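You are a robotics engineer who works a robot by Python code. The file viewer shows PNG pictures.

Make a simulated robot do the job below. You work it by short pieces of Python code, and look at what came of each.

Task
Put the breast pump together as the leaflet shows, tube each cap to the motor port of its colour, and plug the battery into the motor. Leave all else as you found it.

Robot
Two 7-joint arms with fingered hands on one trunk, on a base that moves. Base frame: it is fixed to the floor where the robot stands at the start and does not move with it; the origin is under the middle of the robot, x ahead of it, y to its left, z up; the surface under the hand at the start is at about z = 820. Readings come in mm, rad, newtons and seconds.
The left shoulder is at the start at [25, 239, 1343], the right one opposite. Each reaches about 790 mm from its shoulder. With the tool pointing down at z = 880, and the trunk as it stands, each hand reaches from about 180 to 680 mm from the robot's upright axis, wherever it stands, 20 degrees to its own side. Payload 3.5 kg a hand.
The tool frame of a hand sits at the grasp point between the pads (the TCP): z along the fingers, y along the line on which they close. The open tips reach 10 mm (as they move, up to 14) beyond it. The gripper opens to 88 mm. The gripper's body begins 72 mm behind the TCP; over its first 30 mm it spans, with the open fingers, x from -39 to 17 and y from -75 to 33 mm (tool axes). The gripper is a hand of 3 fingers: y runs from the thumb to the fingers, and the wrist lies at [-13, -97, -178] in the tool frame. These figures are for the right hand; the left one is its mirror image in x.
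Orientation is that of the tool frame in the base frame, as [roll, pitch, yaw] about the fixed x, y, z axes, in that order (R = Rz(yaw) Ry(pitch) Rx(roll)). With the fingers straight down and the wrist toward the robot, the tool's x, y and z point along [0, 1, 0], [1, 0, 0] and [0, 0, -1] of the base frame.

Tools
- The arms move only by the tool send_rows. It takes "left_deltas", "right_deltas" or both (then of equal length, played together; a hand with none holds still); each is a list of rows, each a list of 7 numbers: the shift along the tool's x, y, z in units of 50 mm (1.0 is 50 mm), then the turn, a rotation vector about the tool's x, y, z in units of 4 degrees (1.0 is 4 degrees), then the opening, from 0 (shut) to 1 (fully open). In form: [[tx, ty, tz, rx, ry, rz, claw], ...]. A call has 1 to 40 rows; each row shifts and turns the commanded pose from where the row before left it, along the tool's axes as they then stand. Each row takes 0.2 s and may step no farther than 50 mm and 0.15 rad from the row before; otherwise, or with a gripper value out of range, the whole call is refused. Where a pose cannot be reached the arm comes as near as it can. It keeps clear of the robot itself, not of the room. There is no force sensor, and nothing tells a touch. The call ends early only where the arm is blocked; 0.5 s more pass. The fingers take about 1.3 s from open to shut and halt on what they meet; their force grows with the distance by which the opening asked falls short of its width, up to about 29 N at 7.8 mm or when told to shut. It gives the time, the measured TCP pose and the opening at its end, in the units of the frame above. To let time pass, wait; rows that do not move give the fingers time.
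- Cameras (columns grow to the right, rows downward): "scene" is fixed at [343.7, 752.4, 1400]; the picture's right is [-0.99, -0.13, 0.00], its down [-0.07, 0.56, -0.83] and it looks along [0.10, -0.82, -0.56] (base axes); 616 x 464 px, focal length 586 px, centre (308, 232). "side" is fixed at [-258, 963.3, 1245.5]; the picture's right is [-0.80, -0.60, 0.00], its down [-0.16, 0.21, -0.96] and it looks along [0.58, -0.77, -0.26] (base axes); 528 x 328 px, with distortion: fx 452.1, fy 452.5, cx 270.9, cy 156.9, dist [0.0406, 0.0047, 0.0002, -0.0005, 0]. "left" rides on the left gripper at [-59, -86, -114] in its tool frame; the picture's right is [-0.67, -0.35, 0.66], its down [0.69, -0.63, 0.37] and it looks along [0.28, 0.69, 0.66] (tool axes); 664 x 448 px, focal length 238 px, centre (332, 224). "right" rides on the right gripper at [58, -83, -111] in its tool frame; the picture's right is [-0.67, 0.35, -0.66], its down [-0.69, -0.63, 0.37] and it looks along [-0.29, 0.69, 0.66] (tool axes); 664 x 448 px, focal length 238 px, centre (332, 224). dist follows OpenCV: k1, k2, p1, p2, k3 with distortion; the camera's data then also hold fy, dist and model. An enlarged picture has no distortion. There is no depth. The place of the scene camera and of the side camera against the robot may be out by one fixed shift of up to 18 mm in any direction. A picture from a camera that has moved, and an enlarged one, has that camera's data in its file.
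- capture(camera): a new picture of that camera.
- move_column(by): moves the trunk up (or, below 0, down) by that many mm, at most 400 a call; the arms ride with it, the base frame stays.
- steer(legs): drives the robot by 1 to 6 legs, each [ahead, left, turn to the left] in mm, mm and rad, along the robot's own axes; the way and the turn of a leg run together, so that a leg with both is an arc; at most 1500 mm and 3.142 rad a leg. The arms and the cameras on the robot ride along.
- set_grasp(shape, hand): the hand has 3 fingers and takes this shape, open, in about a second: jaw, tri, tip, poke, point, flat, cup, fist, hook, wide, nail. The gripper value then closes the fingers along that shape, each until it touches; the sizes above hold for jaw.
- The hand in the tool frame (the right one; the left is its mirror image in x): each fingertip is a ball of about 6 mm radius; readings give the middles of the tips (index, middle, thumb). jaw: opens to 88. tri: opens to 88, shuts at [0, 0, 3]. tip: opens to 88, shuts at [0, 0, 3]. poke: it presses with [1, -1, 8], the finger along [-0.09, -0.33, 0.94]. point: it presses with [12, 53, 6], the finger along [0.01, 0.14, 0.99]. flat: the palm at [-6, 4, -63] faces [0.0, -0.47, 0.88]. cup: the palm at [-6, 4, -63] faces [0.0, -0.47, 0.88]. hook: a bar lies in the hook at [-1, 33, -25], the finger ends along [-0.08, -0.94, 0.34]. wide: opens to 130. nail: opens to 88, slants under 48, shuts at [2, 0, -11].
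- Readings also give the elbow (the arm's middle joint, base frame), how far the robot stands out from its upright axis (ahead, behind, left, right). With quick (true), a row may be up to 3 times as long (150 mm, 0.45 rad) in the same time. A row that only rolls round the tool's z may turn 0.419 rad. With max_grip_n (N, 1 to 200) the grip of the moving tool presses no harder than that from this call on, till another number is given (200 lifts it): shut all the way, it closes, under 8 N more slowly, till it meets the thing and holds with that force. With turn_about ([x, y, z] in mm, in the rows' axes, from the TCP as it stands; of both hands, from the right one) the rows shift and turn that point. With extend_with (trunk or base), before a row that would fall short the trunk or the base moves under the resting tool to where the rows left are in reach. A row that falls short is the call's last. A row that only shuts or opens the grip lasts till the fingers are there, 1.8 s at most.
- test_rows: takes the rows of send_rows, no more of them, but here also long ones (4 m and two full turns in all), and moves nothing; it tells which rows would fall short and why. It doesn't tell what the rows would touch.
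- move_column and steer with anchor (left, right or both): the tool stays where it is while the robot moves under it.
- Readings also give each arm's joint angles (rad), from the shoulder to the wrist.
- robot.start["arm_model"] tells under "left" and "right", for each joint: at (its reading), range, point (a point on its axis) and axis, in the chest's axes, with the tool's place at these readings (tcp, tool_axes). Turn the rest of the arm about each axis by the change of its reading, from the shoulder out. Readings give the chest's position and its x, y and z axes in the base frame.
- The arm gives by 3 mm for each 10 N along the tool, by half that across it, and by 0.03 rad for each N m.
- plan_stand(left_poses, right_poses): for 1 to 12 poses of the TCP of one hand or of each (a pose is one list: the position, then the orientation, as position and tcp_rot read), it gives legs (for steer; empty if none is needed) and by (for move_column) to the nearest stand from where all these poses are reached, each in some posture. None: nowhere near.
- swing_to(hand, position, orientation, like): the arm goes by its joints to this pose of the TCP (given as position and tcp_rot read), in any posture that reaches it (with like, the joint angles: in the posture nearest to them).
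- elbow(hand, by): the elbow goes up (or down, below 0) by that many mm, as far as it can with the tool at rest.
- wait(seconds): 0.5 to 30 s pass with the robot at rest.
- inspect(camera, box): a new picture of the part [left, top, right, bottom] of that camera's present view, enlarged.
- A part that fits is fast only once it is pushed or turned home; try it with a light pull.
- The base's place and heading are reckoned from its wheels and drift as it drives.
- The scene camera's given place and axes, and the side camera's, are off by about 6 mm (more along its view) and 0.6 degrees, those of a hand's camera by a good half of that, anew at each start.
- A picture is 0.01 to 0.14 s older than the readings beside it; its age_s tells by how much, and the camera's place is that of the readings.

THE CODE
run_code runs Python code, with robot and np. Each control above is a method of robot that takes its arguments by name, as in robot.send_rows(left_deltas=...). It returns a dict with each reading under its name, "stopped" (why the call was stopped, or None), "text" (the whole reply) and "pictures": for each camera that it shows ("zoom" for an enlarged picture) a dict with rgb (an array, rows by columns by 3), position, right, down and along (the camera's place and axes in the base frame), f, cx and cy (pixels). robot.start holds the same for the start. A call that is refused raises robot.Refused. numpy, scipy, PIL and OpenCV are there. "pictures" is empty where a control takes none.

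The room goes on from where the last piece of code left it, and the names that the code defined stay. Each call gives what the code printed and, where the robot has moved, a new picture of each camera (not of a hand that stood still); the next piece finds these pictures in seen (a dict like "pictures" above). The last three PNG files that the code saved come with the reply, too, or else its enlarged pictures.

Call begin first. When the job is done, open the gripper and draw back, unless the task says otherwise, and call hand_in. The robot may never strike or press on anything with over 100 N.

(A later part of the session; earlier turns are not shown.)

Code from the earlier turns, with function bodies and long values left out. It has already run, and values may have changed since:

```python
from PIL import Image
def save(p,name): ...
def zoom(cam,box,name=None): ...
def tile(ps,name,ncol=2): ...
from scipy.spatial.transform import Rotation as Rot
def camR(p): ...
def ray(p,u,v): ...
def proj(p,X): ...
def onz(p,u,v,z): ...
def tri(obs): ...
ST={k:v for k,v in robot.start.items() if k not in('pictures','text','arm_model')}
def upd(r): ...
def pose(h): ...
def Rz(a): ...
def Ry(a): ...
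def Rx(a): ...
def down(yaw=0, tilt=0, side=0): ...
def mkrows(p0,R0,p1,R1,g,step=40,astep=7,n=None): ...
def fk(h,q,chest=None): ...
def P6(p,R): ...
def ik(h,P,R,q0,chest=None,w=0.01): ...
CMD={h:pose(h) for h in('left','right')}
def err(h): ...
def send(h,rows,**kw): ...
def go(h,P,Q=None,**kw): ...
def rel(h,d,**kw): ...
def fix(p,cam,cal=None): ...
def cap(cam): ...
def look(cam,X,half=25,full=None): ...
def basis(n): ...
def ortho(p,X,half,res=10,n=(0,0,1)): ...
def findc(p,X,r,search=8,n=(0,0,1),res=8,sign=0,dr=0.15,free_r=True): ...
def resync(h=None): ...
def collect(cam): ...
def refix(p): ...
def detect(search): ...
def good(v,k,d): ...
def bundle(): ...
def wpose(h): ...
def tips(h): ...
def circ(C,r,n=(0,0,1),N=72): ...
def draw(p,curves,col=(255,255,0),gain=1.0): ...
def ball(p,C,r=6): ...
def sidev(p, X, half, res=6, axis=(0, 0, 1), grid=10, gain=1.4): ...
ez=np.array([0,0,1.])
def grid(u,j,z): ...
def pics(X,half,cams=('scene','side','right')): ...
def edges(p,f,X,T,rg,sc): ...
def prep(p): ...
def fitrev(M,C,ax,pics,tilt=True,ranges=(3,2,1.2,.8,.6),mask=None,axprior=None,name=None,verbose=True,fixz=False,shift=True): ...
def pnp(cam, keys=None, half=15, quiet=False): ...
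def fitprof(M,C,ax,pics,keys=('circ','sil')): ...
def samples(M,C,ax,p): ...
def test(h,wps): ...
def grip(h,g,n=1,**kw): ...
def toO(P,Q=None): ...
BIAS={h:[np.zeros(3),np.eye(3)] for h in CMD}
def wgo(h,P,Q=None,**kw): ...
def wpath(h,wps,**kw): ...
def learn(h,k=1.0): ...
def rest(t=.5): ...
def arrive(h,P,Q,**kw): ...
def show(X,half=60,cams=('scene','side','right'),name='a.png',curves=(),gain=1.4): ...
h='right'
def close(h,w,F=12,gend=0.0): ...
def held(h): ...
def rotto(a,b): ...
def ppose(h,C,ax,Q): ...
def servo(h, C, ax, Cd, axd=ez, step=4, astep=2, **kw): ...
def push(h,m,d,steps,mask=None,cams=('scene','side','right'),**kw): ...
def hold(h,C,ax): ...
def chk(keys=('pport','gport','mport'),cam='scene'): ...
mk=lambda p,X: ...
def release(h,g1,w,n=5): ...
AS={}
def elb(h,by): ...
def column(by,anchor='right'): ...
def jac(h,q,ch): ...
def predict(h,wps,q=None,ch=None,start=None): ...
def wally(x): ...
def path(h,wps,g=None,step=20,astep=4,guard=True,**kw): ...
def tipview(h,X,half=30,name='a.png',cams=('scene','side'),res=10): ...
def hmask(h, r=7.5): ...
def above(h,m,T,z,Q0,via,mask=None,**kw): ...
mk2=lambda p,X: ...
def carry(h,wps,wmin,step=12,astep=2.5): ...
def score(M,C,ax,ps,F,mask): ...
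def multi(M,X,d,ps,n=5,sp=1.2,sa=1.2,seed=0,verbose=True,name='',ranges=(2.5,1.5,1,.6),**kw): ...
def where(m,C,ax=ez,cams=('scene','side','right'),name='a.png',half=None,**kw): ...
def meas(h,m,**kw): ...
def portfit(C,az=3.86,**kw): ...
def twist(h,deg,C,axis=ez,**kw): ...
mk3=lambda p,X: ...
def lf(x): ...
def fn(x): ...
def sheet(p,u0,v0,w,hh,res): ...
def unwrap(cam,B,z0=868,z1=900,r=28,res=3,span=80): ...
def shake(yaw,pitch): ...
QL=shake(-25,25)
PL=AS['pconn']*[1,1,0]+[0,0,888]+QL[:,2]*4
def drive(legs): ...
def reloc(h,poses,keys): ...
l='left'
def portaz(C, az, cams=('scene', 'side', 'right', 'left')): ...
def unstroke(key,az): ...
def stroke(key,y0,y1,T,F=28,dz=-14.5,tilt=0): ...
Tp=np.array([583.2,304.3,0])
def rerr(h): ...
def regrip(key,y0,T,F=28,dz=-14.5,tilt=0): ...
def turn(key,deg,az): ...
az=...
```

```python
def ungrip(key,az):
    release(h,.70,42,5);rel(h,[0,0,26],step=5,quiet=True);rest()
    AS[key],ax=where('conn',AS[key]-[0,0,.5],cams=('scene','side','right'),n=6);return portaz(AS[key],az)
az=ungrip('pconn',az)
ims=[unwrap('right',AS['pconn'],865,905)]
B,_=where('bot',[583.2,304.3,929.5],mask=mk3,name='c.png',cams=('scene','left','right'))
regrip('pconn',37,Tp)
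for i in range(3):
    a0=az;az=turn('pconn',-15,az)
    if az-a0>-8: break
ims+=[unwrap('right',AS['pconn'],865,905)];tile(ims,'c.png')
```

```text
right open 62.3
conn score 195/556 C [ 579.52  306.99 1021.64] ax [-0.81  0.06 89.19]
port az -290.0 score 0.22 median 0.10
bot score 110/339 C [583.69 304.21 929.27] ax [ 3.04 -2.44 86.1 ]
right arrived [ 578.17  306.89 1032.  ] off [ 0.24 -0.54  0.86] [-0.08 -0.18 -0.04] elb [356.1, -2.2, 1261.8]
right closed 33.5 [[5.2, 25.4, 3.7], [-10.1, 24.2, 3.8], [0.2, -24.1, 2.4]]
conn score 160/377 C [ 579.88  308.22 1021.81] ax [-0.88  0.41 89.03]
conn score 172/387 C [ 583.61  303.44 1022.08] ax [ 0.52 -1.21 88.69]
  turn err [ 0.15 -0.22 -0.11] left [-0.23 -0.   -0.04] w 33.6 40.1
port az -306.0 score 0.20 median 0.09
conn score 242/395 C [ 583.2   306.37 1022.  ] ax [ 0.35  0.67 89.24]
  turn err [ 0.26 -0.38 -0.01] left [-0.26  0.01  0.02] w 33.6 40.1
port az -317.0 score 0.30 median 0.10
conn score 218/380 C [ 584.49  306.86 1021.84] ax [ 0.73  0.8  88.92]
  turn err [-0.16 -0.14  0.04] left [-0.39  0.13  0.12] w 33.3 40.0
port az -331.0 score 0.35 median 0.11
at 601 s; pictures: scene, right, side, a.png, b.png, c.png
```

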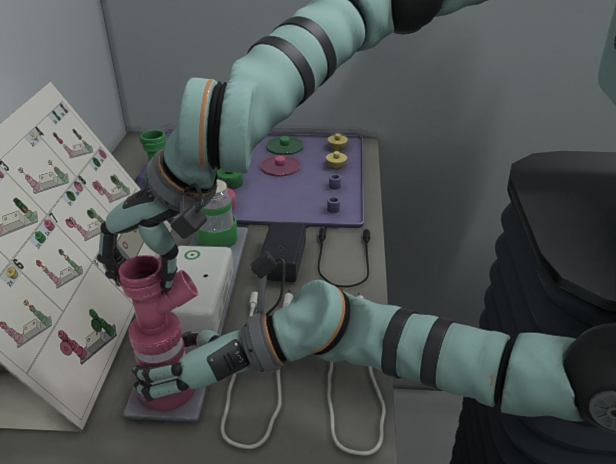

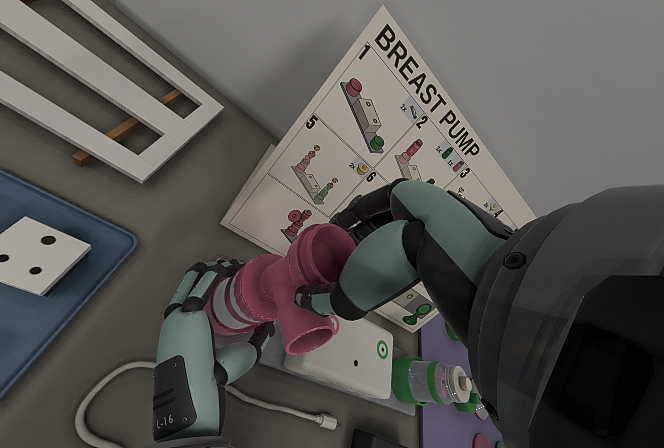

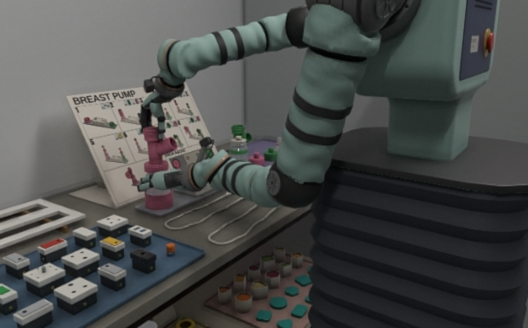

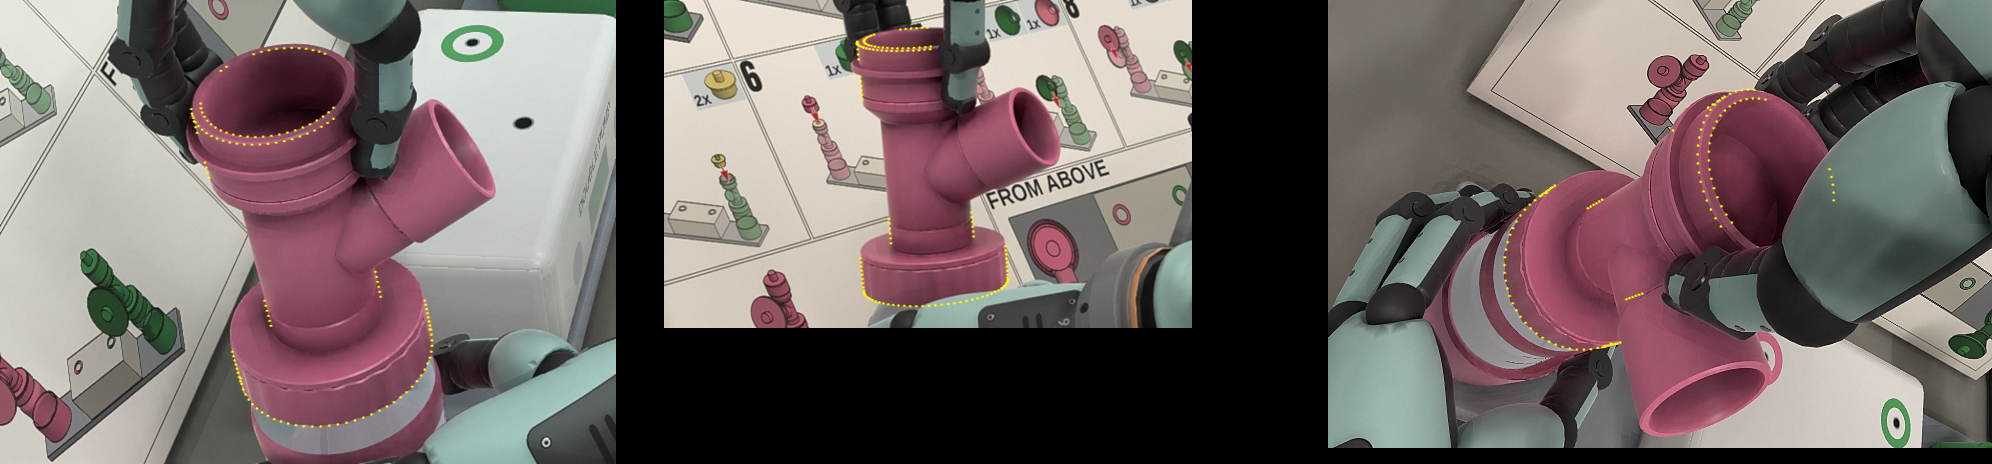

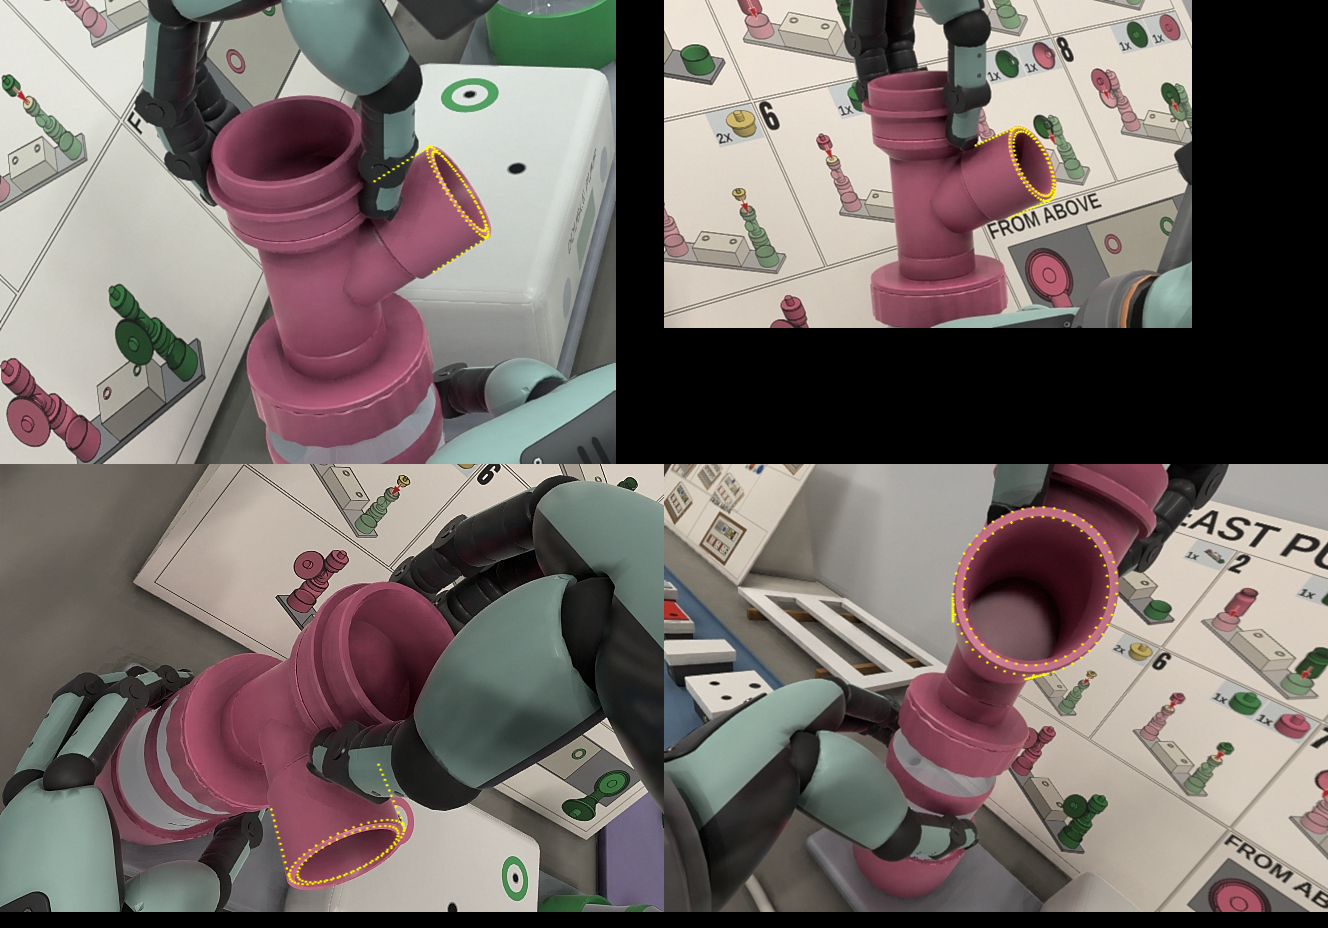

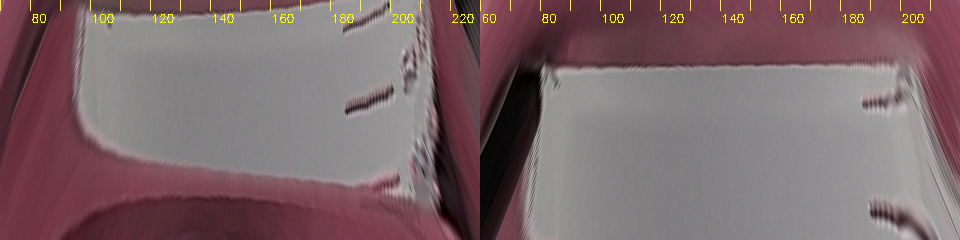

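```python
def ungrip(key,az):
    release(h,.70,42,5);rel(h,[0,0,26],step=5,quiet=True);rest()
    AS[key],ax=where('conn',AS[key]-[0,0,.5],cams=('scene','side','right'),n=12,sp=2.2,sa=1.5,ranges=(4,2.5,1.5,1,.6));return portaz(AS[key],az)
def regrip(key,y0,T,F=28,dz=-14.5,tilt=0):
    C=AS[key].copy();Q=down(y0,tilt);Pg=C+[0,0,dz]+Q[:,0]*1.3-Q[:,1]*1.0
    arrive(h,Pg+[0,0,24],Q,step=10,astep=5);wgo(h,Pg,Q,step=5,quiet=True);rest()
    close(h,45,F);rest();hold(h,C,ez)
    C,ax=meas(h,'conn',mask=hmask(h),n=12,sp=2.2,sa=1.5,ranges=(4,2.5,1.5,1,.6));servo(h,C,ax,[T[0],T[1],C[2]-1]);C[:2]=T[:2];AS[key]=C
az=ungrip('pconn',az)
regrip('pconn',72,Tp)
for i in range(5):
    a0=az;az=turn('pconn',-15,az)
    if az-a0>-8: break
```

```text
right open 59.5
conn score 199/555 C [ 578.92  309.33 1021.45] ax [-0.98  1.11 88.52]
port az -333.0 score 0.30 median 0.11
right arrived [ 576.57  309.49 1029.9 ] off [-0.8   0.71 -1.05] [-0.12  0.1  -0.09] elb [345.9, 14.7, 1238.7]
right closed 35.3 [[5.9, 26.1, 2.2], [-9.1, 25.1, 3.3], [0.1, -24.1, 2.2]]
conn score 230/380 C [ 576.06  310.48 1021.31] ax [-2.63  1.99 86.7 ]
conn score 147/392 C [ 584.3   303.23 1020.6 ] ax [ 1.01 -1.29 88.36]
  turn err [0.2  0.01 0.15] left [-0.1   0.18 -0.05] w 34.4 39.9
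port az -351.0 score 0.31 median 0.11
conn score 146/385 C [ 583.92  302.97 1020.37] ax [ 0.82 -1.41 88.37]
  turn err [0.38 0.03 0.08] left [-0.15  0.02  0.06] w 33.7 39.9
port az -366.0 score 0.30 median 0.11
conn score 144/392 C [ 583.62  303.66 1020.3 ] ax [ 0.55 -1.2  88.68]
  turn err [0.2  0.03 0.19] left [-0.06 -0.02  0.04] w 33.8 39.9
port az -381.0 score 0.30 median 0.11
conn score 140/394 C [ 585.36  304.89 1020.2 ] ax [ 1.7  -0.43 88.25]
  turn err [ 0.46 -0.04  0.01] left [-0.23  0.06  0.14] w 34.5 39.7
port az -393.0 score 0.27 median 0.11
conn score 148/394 C [ 585.68  305.19 1020.19] ax [ 1.71 -0.34 88.25]
  turn err [ 0.21 -0.37 -0.02] left [-0.26  0.01  0.08] w 34.2 39.7
port az -408.0 score 0.26 median 0.10
at 631 s; pictures: scene, right, side, a.png, b.png
```

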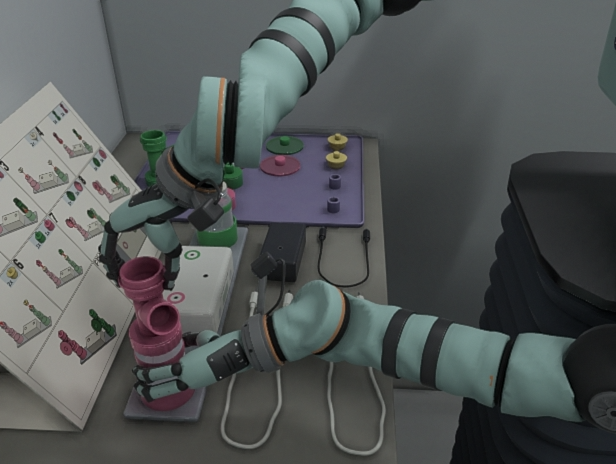

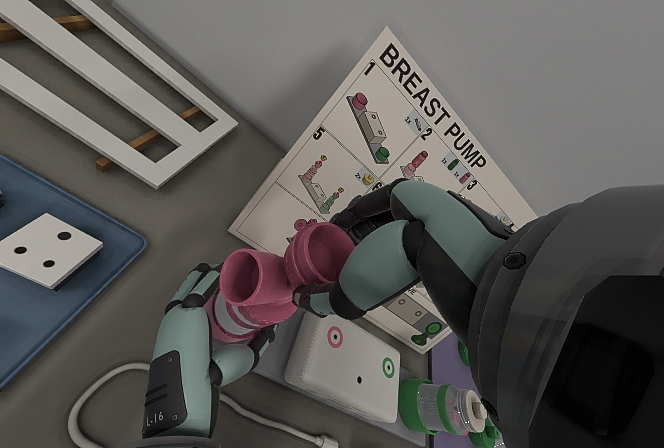

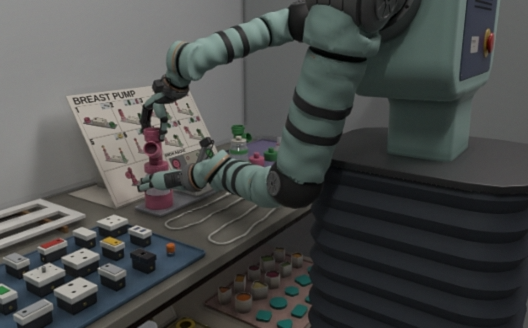

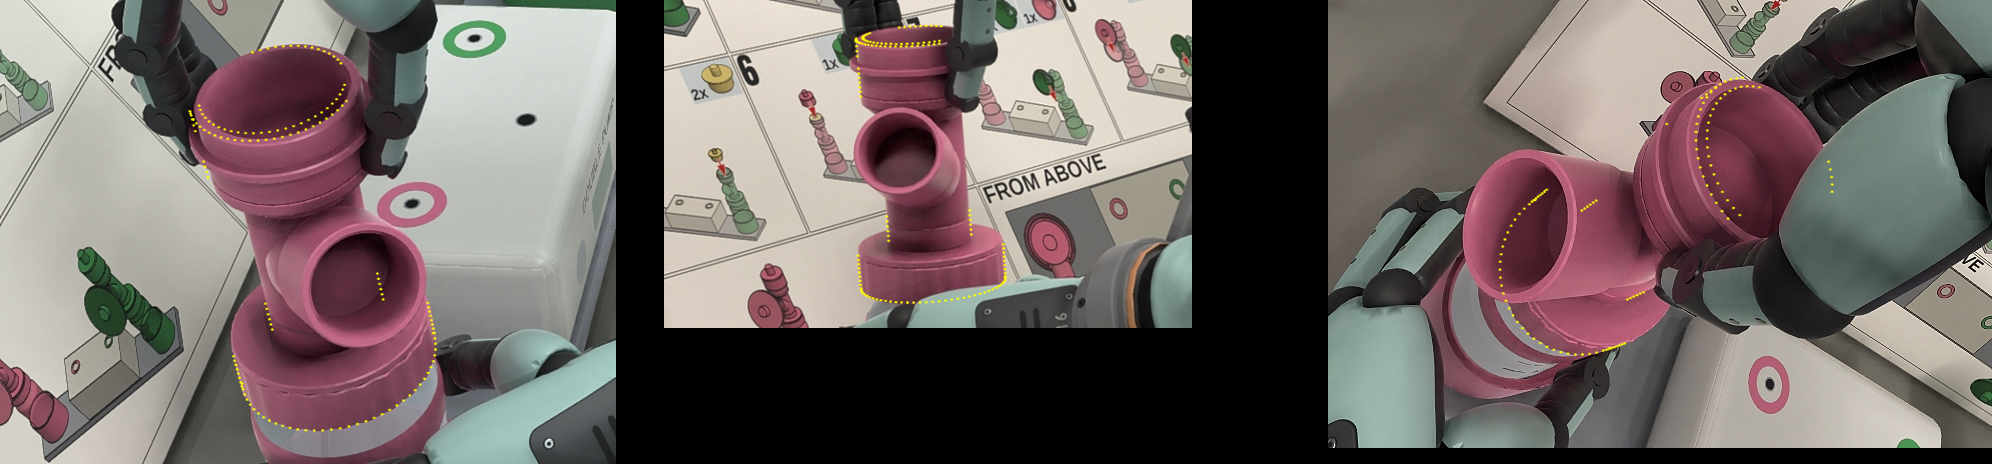

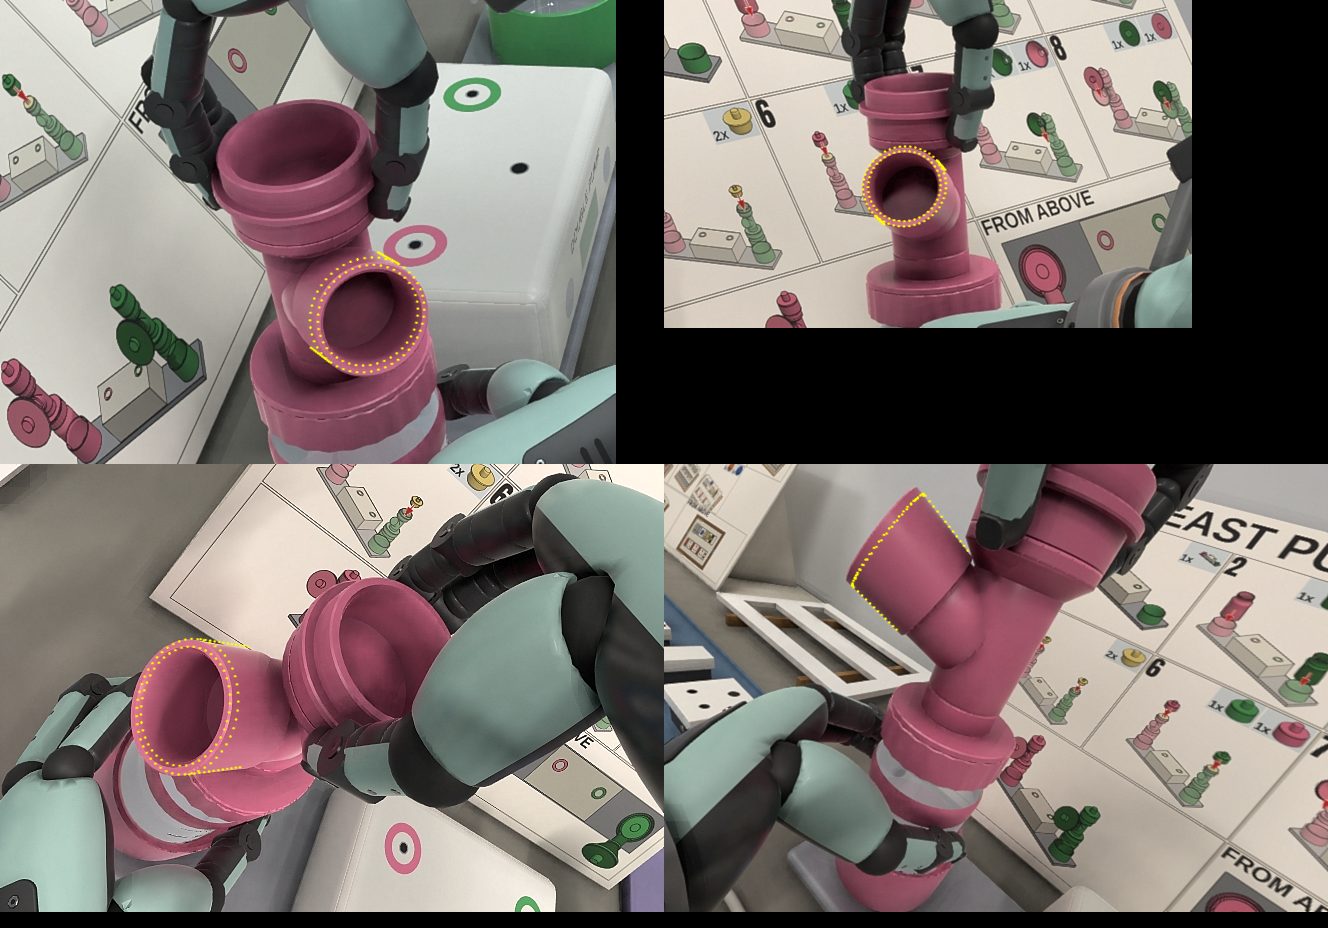

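```python
chk();chk(cam='side')
C,ax=where('conn',[583,305,1020.3],n=16,sp=2,sa=1.5,cams=('scene','side','left','right'),mask=hmask(h),ranges=(3,2,1.2,.6));hold(h,C,ax)
tile([unwrap('right',C-ax*130,865,905),unwrap('left',C-ax*130,865,905)],'c.png')
B,bx=where('bot',C-ax*91,ax,mask=lambda p,X:(X[:,2]>875)&(X[:,2]<915)&hmask(l)(p,X),name='b.png',cams=('scene','left','right'),n=10,axprior=1);print('gap',(C-B)@ax)
```

```text
pport [-0.1   0.19] 4.1 | gport [-0.04  0.17] 4.5 | mport [-0.07  0.16] 4.3 | 
pport [-0.6  -2.03] 1.0 | gport [5.26 4.66] 0.4 | mport [4.62 5.02] 0.3 | 
conn score 279/493 C [ 583.74  306.67 1020.11] ax [ 0.36  0.75 89.17]
bot score 68/214 C [583.29 306.21 933.23] ax [ 0.04  2.31 87.69]
gap 86.88082599944404
at 631 s; pictures: a.png, c.png, b.png
```

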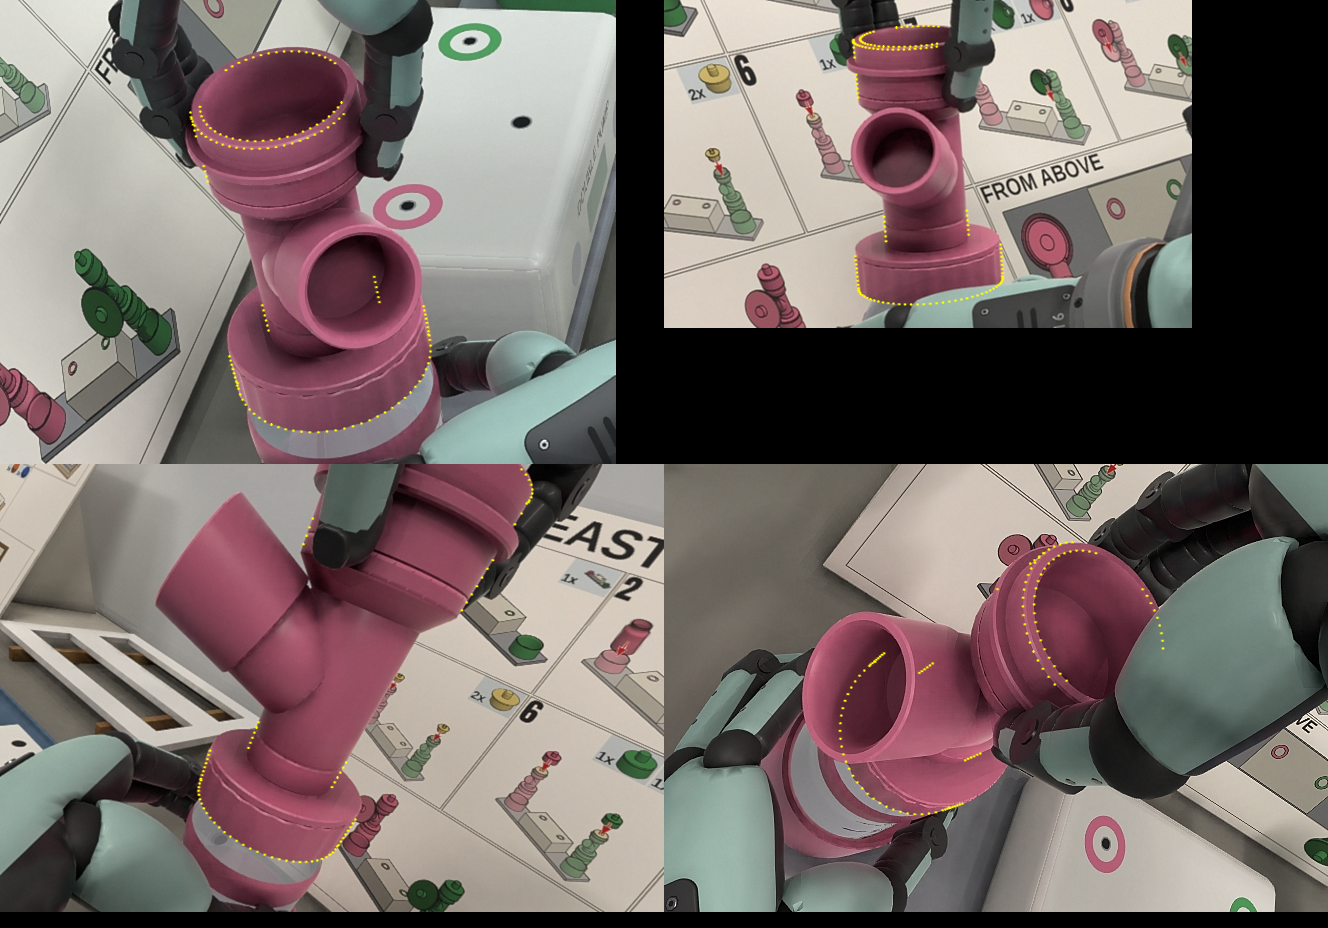

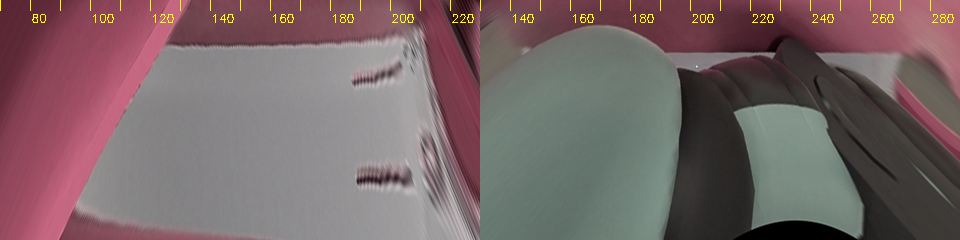

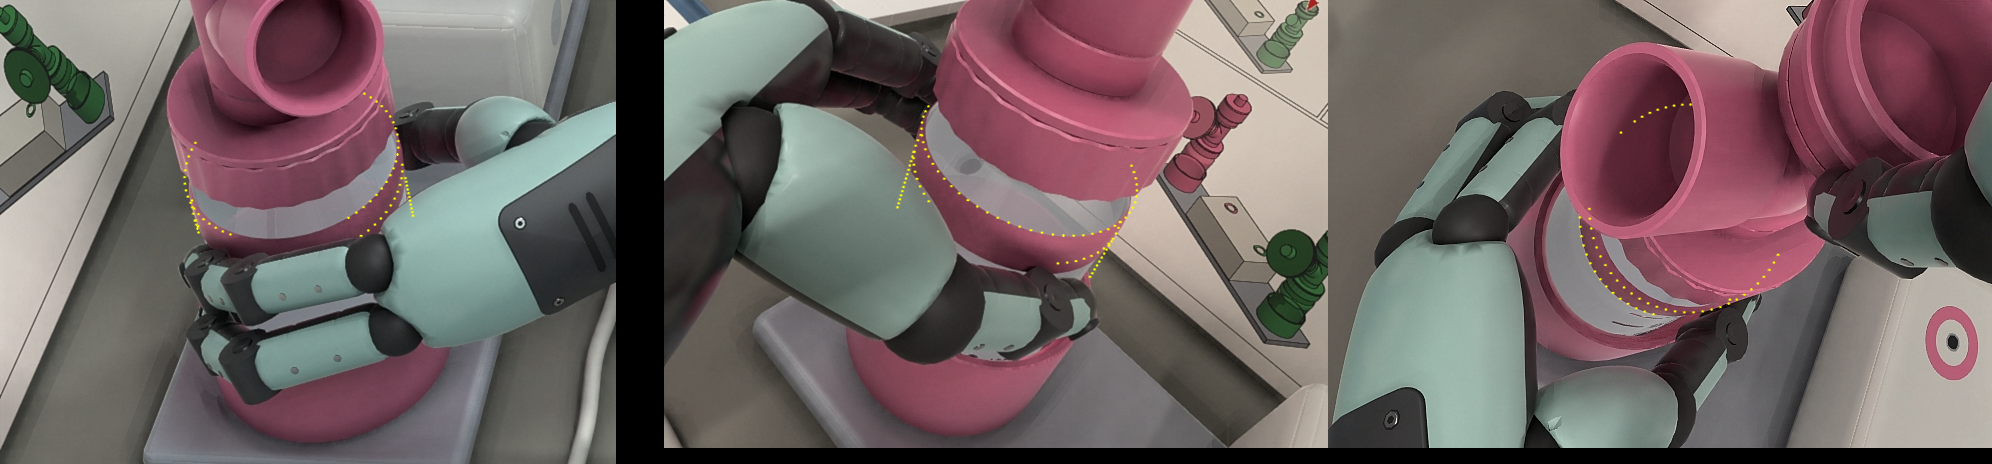

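```python
release(h,.70,42,5);rel(h,[0,0,30],step=5,quiet=True);rest()
release(l,1.0,52,8)
wgo(l,PL-QL[:,2]*60,QL,step=6);wgo(l,PL-QL[:,2]*130+[0,-20,20],QL,step=10);rest()
AS['pconn'],ax=where('conn',[583,305,1018],n=16,sp=2.2,sa=1.2,cams=('scene','side','left','right'))
B,bx=where('bot',[583,304,929],mask=lambda p,X:(X[:,2]>875)&(X[:,2]<910),name='b.png',cams=('scene','side','left'),n=8);print('gap',AS['pconn'][2]-B[2])
X=B*[1,1,0]+[0,0,910];Image.fromarray(sidev(look('side',X,50),X,(45,50),8)).save('c.png')
```

```text
right open 61.9
left open 81.9
left at [538.  323.9 912.6] err [ 1.94 -1.1   0.39] [-0.06  0.25  0.15] w 81.9 elb [70.5, 398.4, 998.3]
left at [478.1 331.7 961.6] err [-0.46 -0.05 -0.19] [-0.06  0.25  0.26] w 81.9 elb [18.6, 407.5, 994.6]
conn score 454/734 C [ 583.3   303.91 1019.37] ax [-0.08  0.09 89.88]
bot score 139/336 C [583.18 304.28 929.14] ax [-0.4   1.06 88.86]
gap 90.23070376730561
at 648 s; pictures: scene, right, left, side, a.png, b.png, c.png
```

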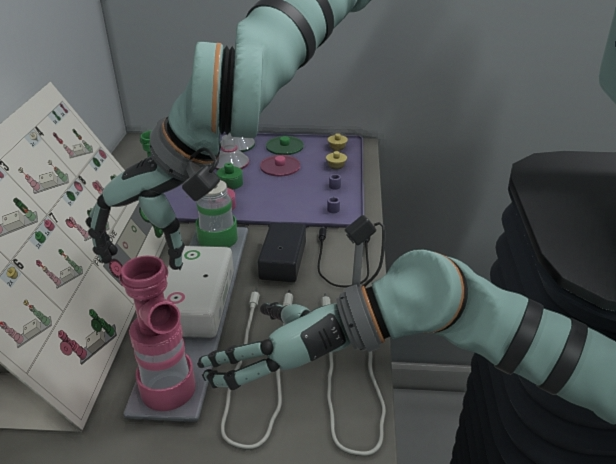

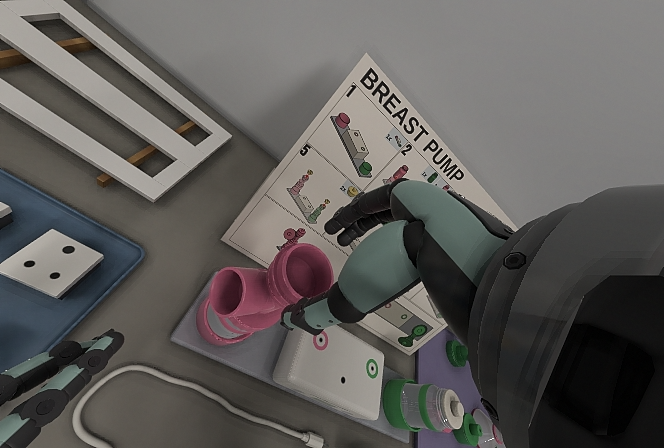

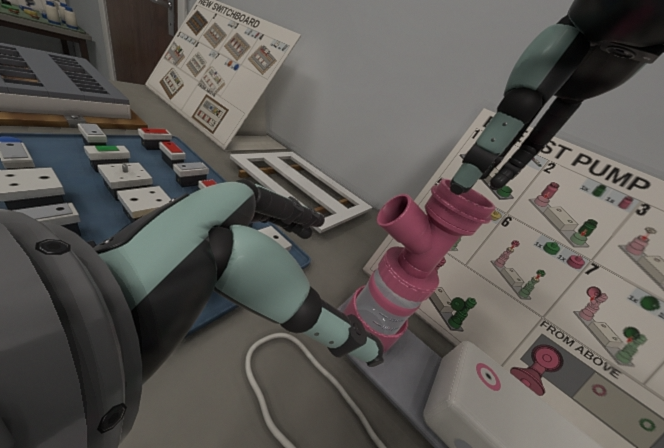

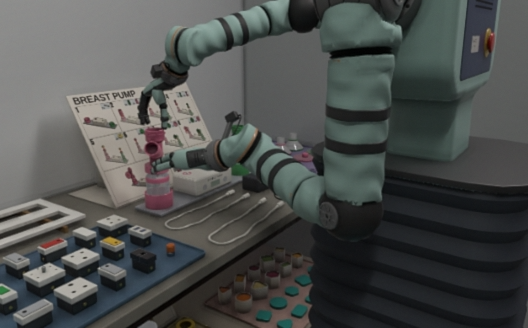

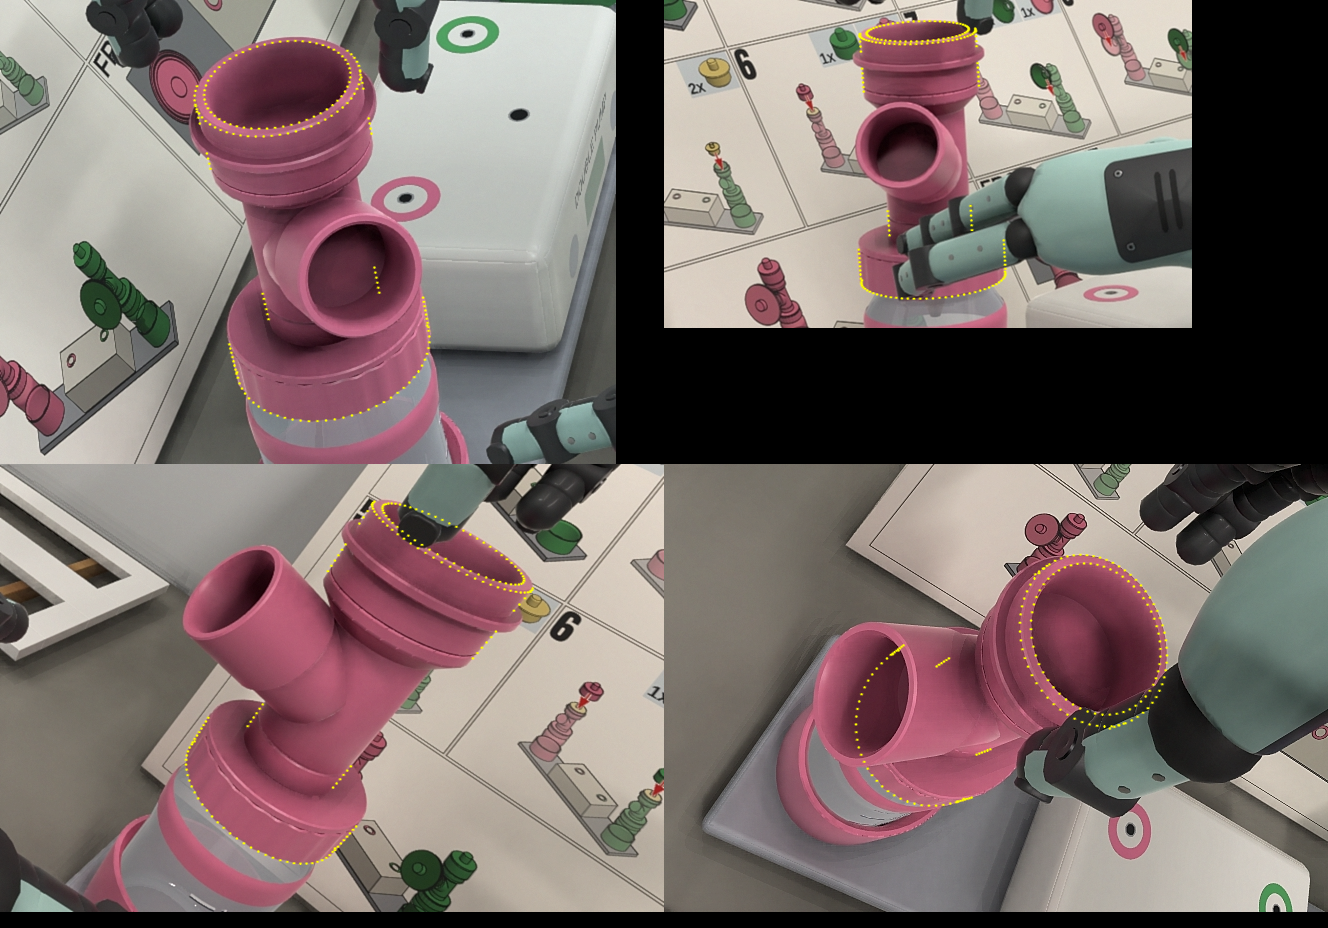

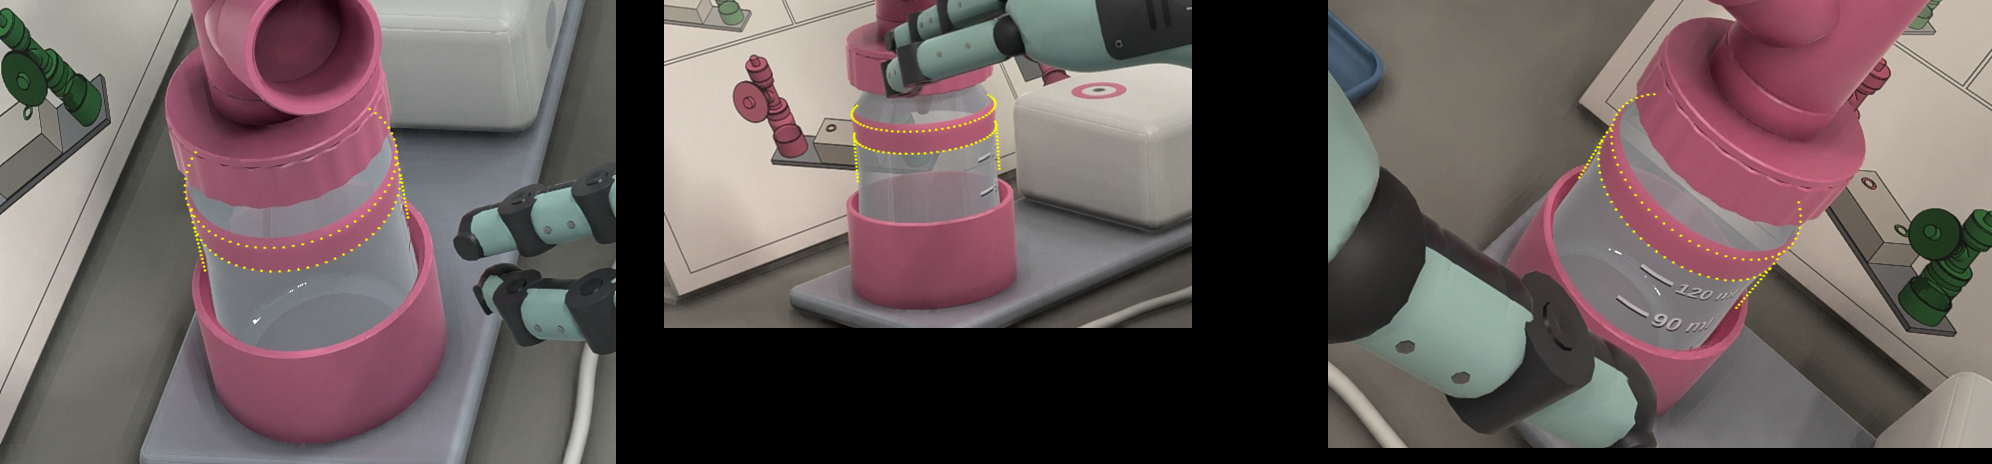

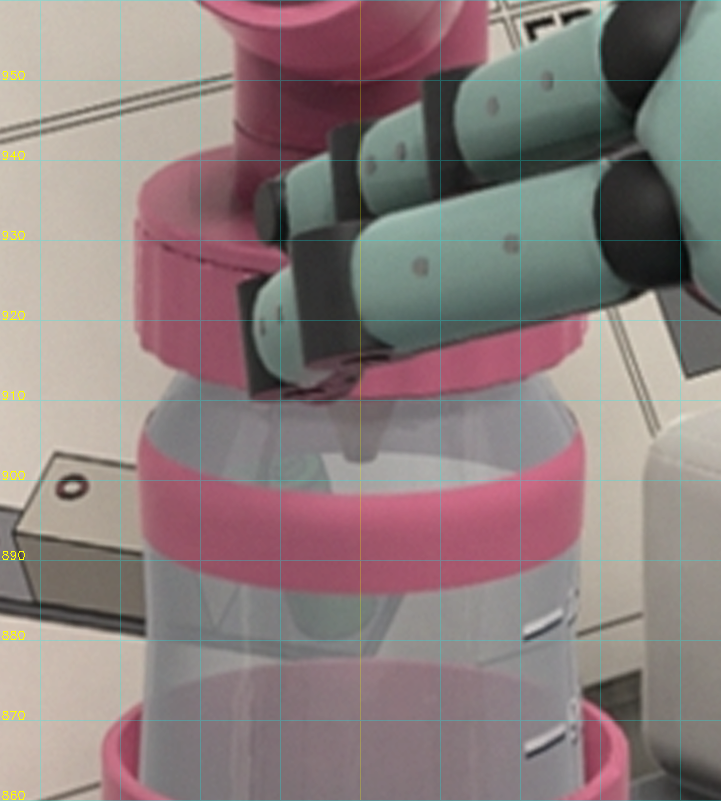

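```python
def lgrab(B,QL,z=889,deep=2.5):
    PL=B*[1,1,0]+[0,0,z]+QL[:,2]*deep-QL[:,1]*1.0
    arrive(l,PL-QL[:,2]*60,QL,step=10,g=1.0);wgo(l,PL-QL[:,2]*25,QL,step=6,quiet=True);arrive(l,PL,QL,step=4)
    close(l,56,28);rest();return PL
def marks(B,cam='right'):
    return unwrap(cam,B,865,905)
def turn(key,deg,az):
    rel(h,[0,0,-abs(deg)/90],quiet=True);twist(h,deg,AS[key],astep=2.5)
    C,ax=where('conn',AS[key],mask=hmask(h),n=6,sp=1.8,cams=('scene','side','right','left'));print('  turn err',rerr(h),'left',rerr(l),'w',ST['right_width'],ST['left_width']);return portaz(C,az+deg)
PL=lgrab(B,QL)
AS['pconn'],ax=where('conn',AS['pconn'],n=8,sp=2,cams=('scene','side','left','right'))
az=portaz(AS['pconn'],-48);Tp=AS['pconn']*[1,1,0]
regrip('pconn',70,Tp);ims=[marks(Tp)]
for i in range(5):
    a0=az;az=turn('pconn',-14,az);ims.append(marks(Tp))
    if az-a0>-7: break
tile(ims,'c.png',3)
```

```text
left arrived [533.59 326.34 911.6 ] off [-1.93  0.94 -1.7 ] [-0.16  0.1   0.22] elb [72.2, 403.2, 997.1]
left arrived [585.37 302.68 887.6 ] off [ 0.56  0.26 -0.34] [-0.36  0.07  0.31] elb [130.3, 384.5, 1011.2]
left closed 41.1 [[-4.5, 27.9, 2.7], [8.4, 32.1, 2.4], [0.4, -28.8, 3.0]]
conn score 370/672 C [ 581.95  305.12 1019.44] ax [-0.44  0.29 89.47]
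port az -47.0 score 0.32 median 0.10
right arrived [ 580.47  303.19 1029.5 ] off [ 0.08 -1.44  0.56] [-0.32  0.24 -0.15] elb [348.4, 15.1, 1247.4]
right closed 33.3 [[5.0, 26.2, 2.8], [-9.0, 25.0, 2.5], [0.3, -23.0, 2.0]]
conn score 244/385 C [ 582.07  307.81 1020.  ] ax [-0.27  1.44 88.53]
conn score 267/472 C [ 581.14  304.43 1019.45] ax [-0.34  0.08 89.65]
  turn err [ 0.22 -0.12  0.31] left [ 0.01 -0.3  -0.14] w 32.5 40.2
port az -61.0 score 0.28 median 0.10
conn score 282/474 C [ 580.91  305.22 1019.32] ax [-0.43  0.26 89.5 ]
  turn err [ 0.41 -0.23  0.39] left [ 0.01 -0.3  -0.14] w 32.5 40.4
port az -75.0 score 0.29 median 0.08
conn score 303/488 C [ 581.88  304.87 1019.06] ax [-0.02  0.3  89.7 ]
  turn err [ 0.04 -0.21  0.53] left [ 0.01 -0.3  -0.14] w 32.6 40.4
port az -87.0 score 0.36 median 0.10
conn score 292/498 C [ 581.18  306.89 1019.1 ] ax [-0.37  0.96 88.98]
  turn err [ 0.05 -0.31  0.14] left [-0.08 -0.26 -0.12] w 32.7 40.4
port az -103.0 score 0.36 median 0.11
conn score 266/472 C [ 580.95  306.62 1018.89] ax [-0.34  0.88 89.05]
  turn err [ 0.07 -0.43  0.56] left [-0.08 -0.26 -0.12] w 32.9 40.4
port az -117.0 score 0.33 median 0.10
at 685 s; pictures: scene, right, left, side, a.png, b.png, c.png
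```

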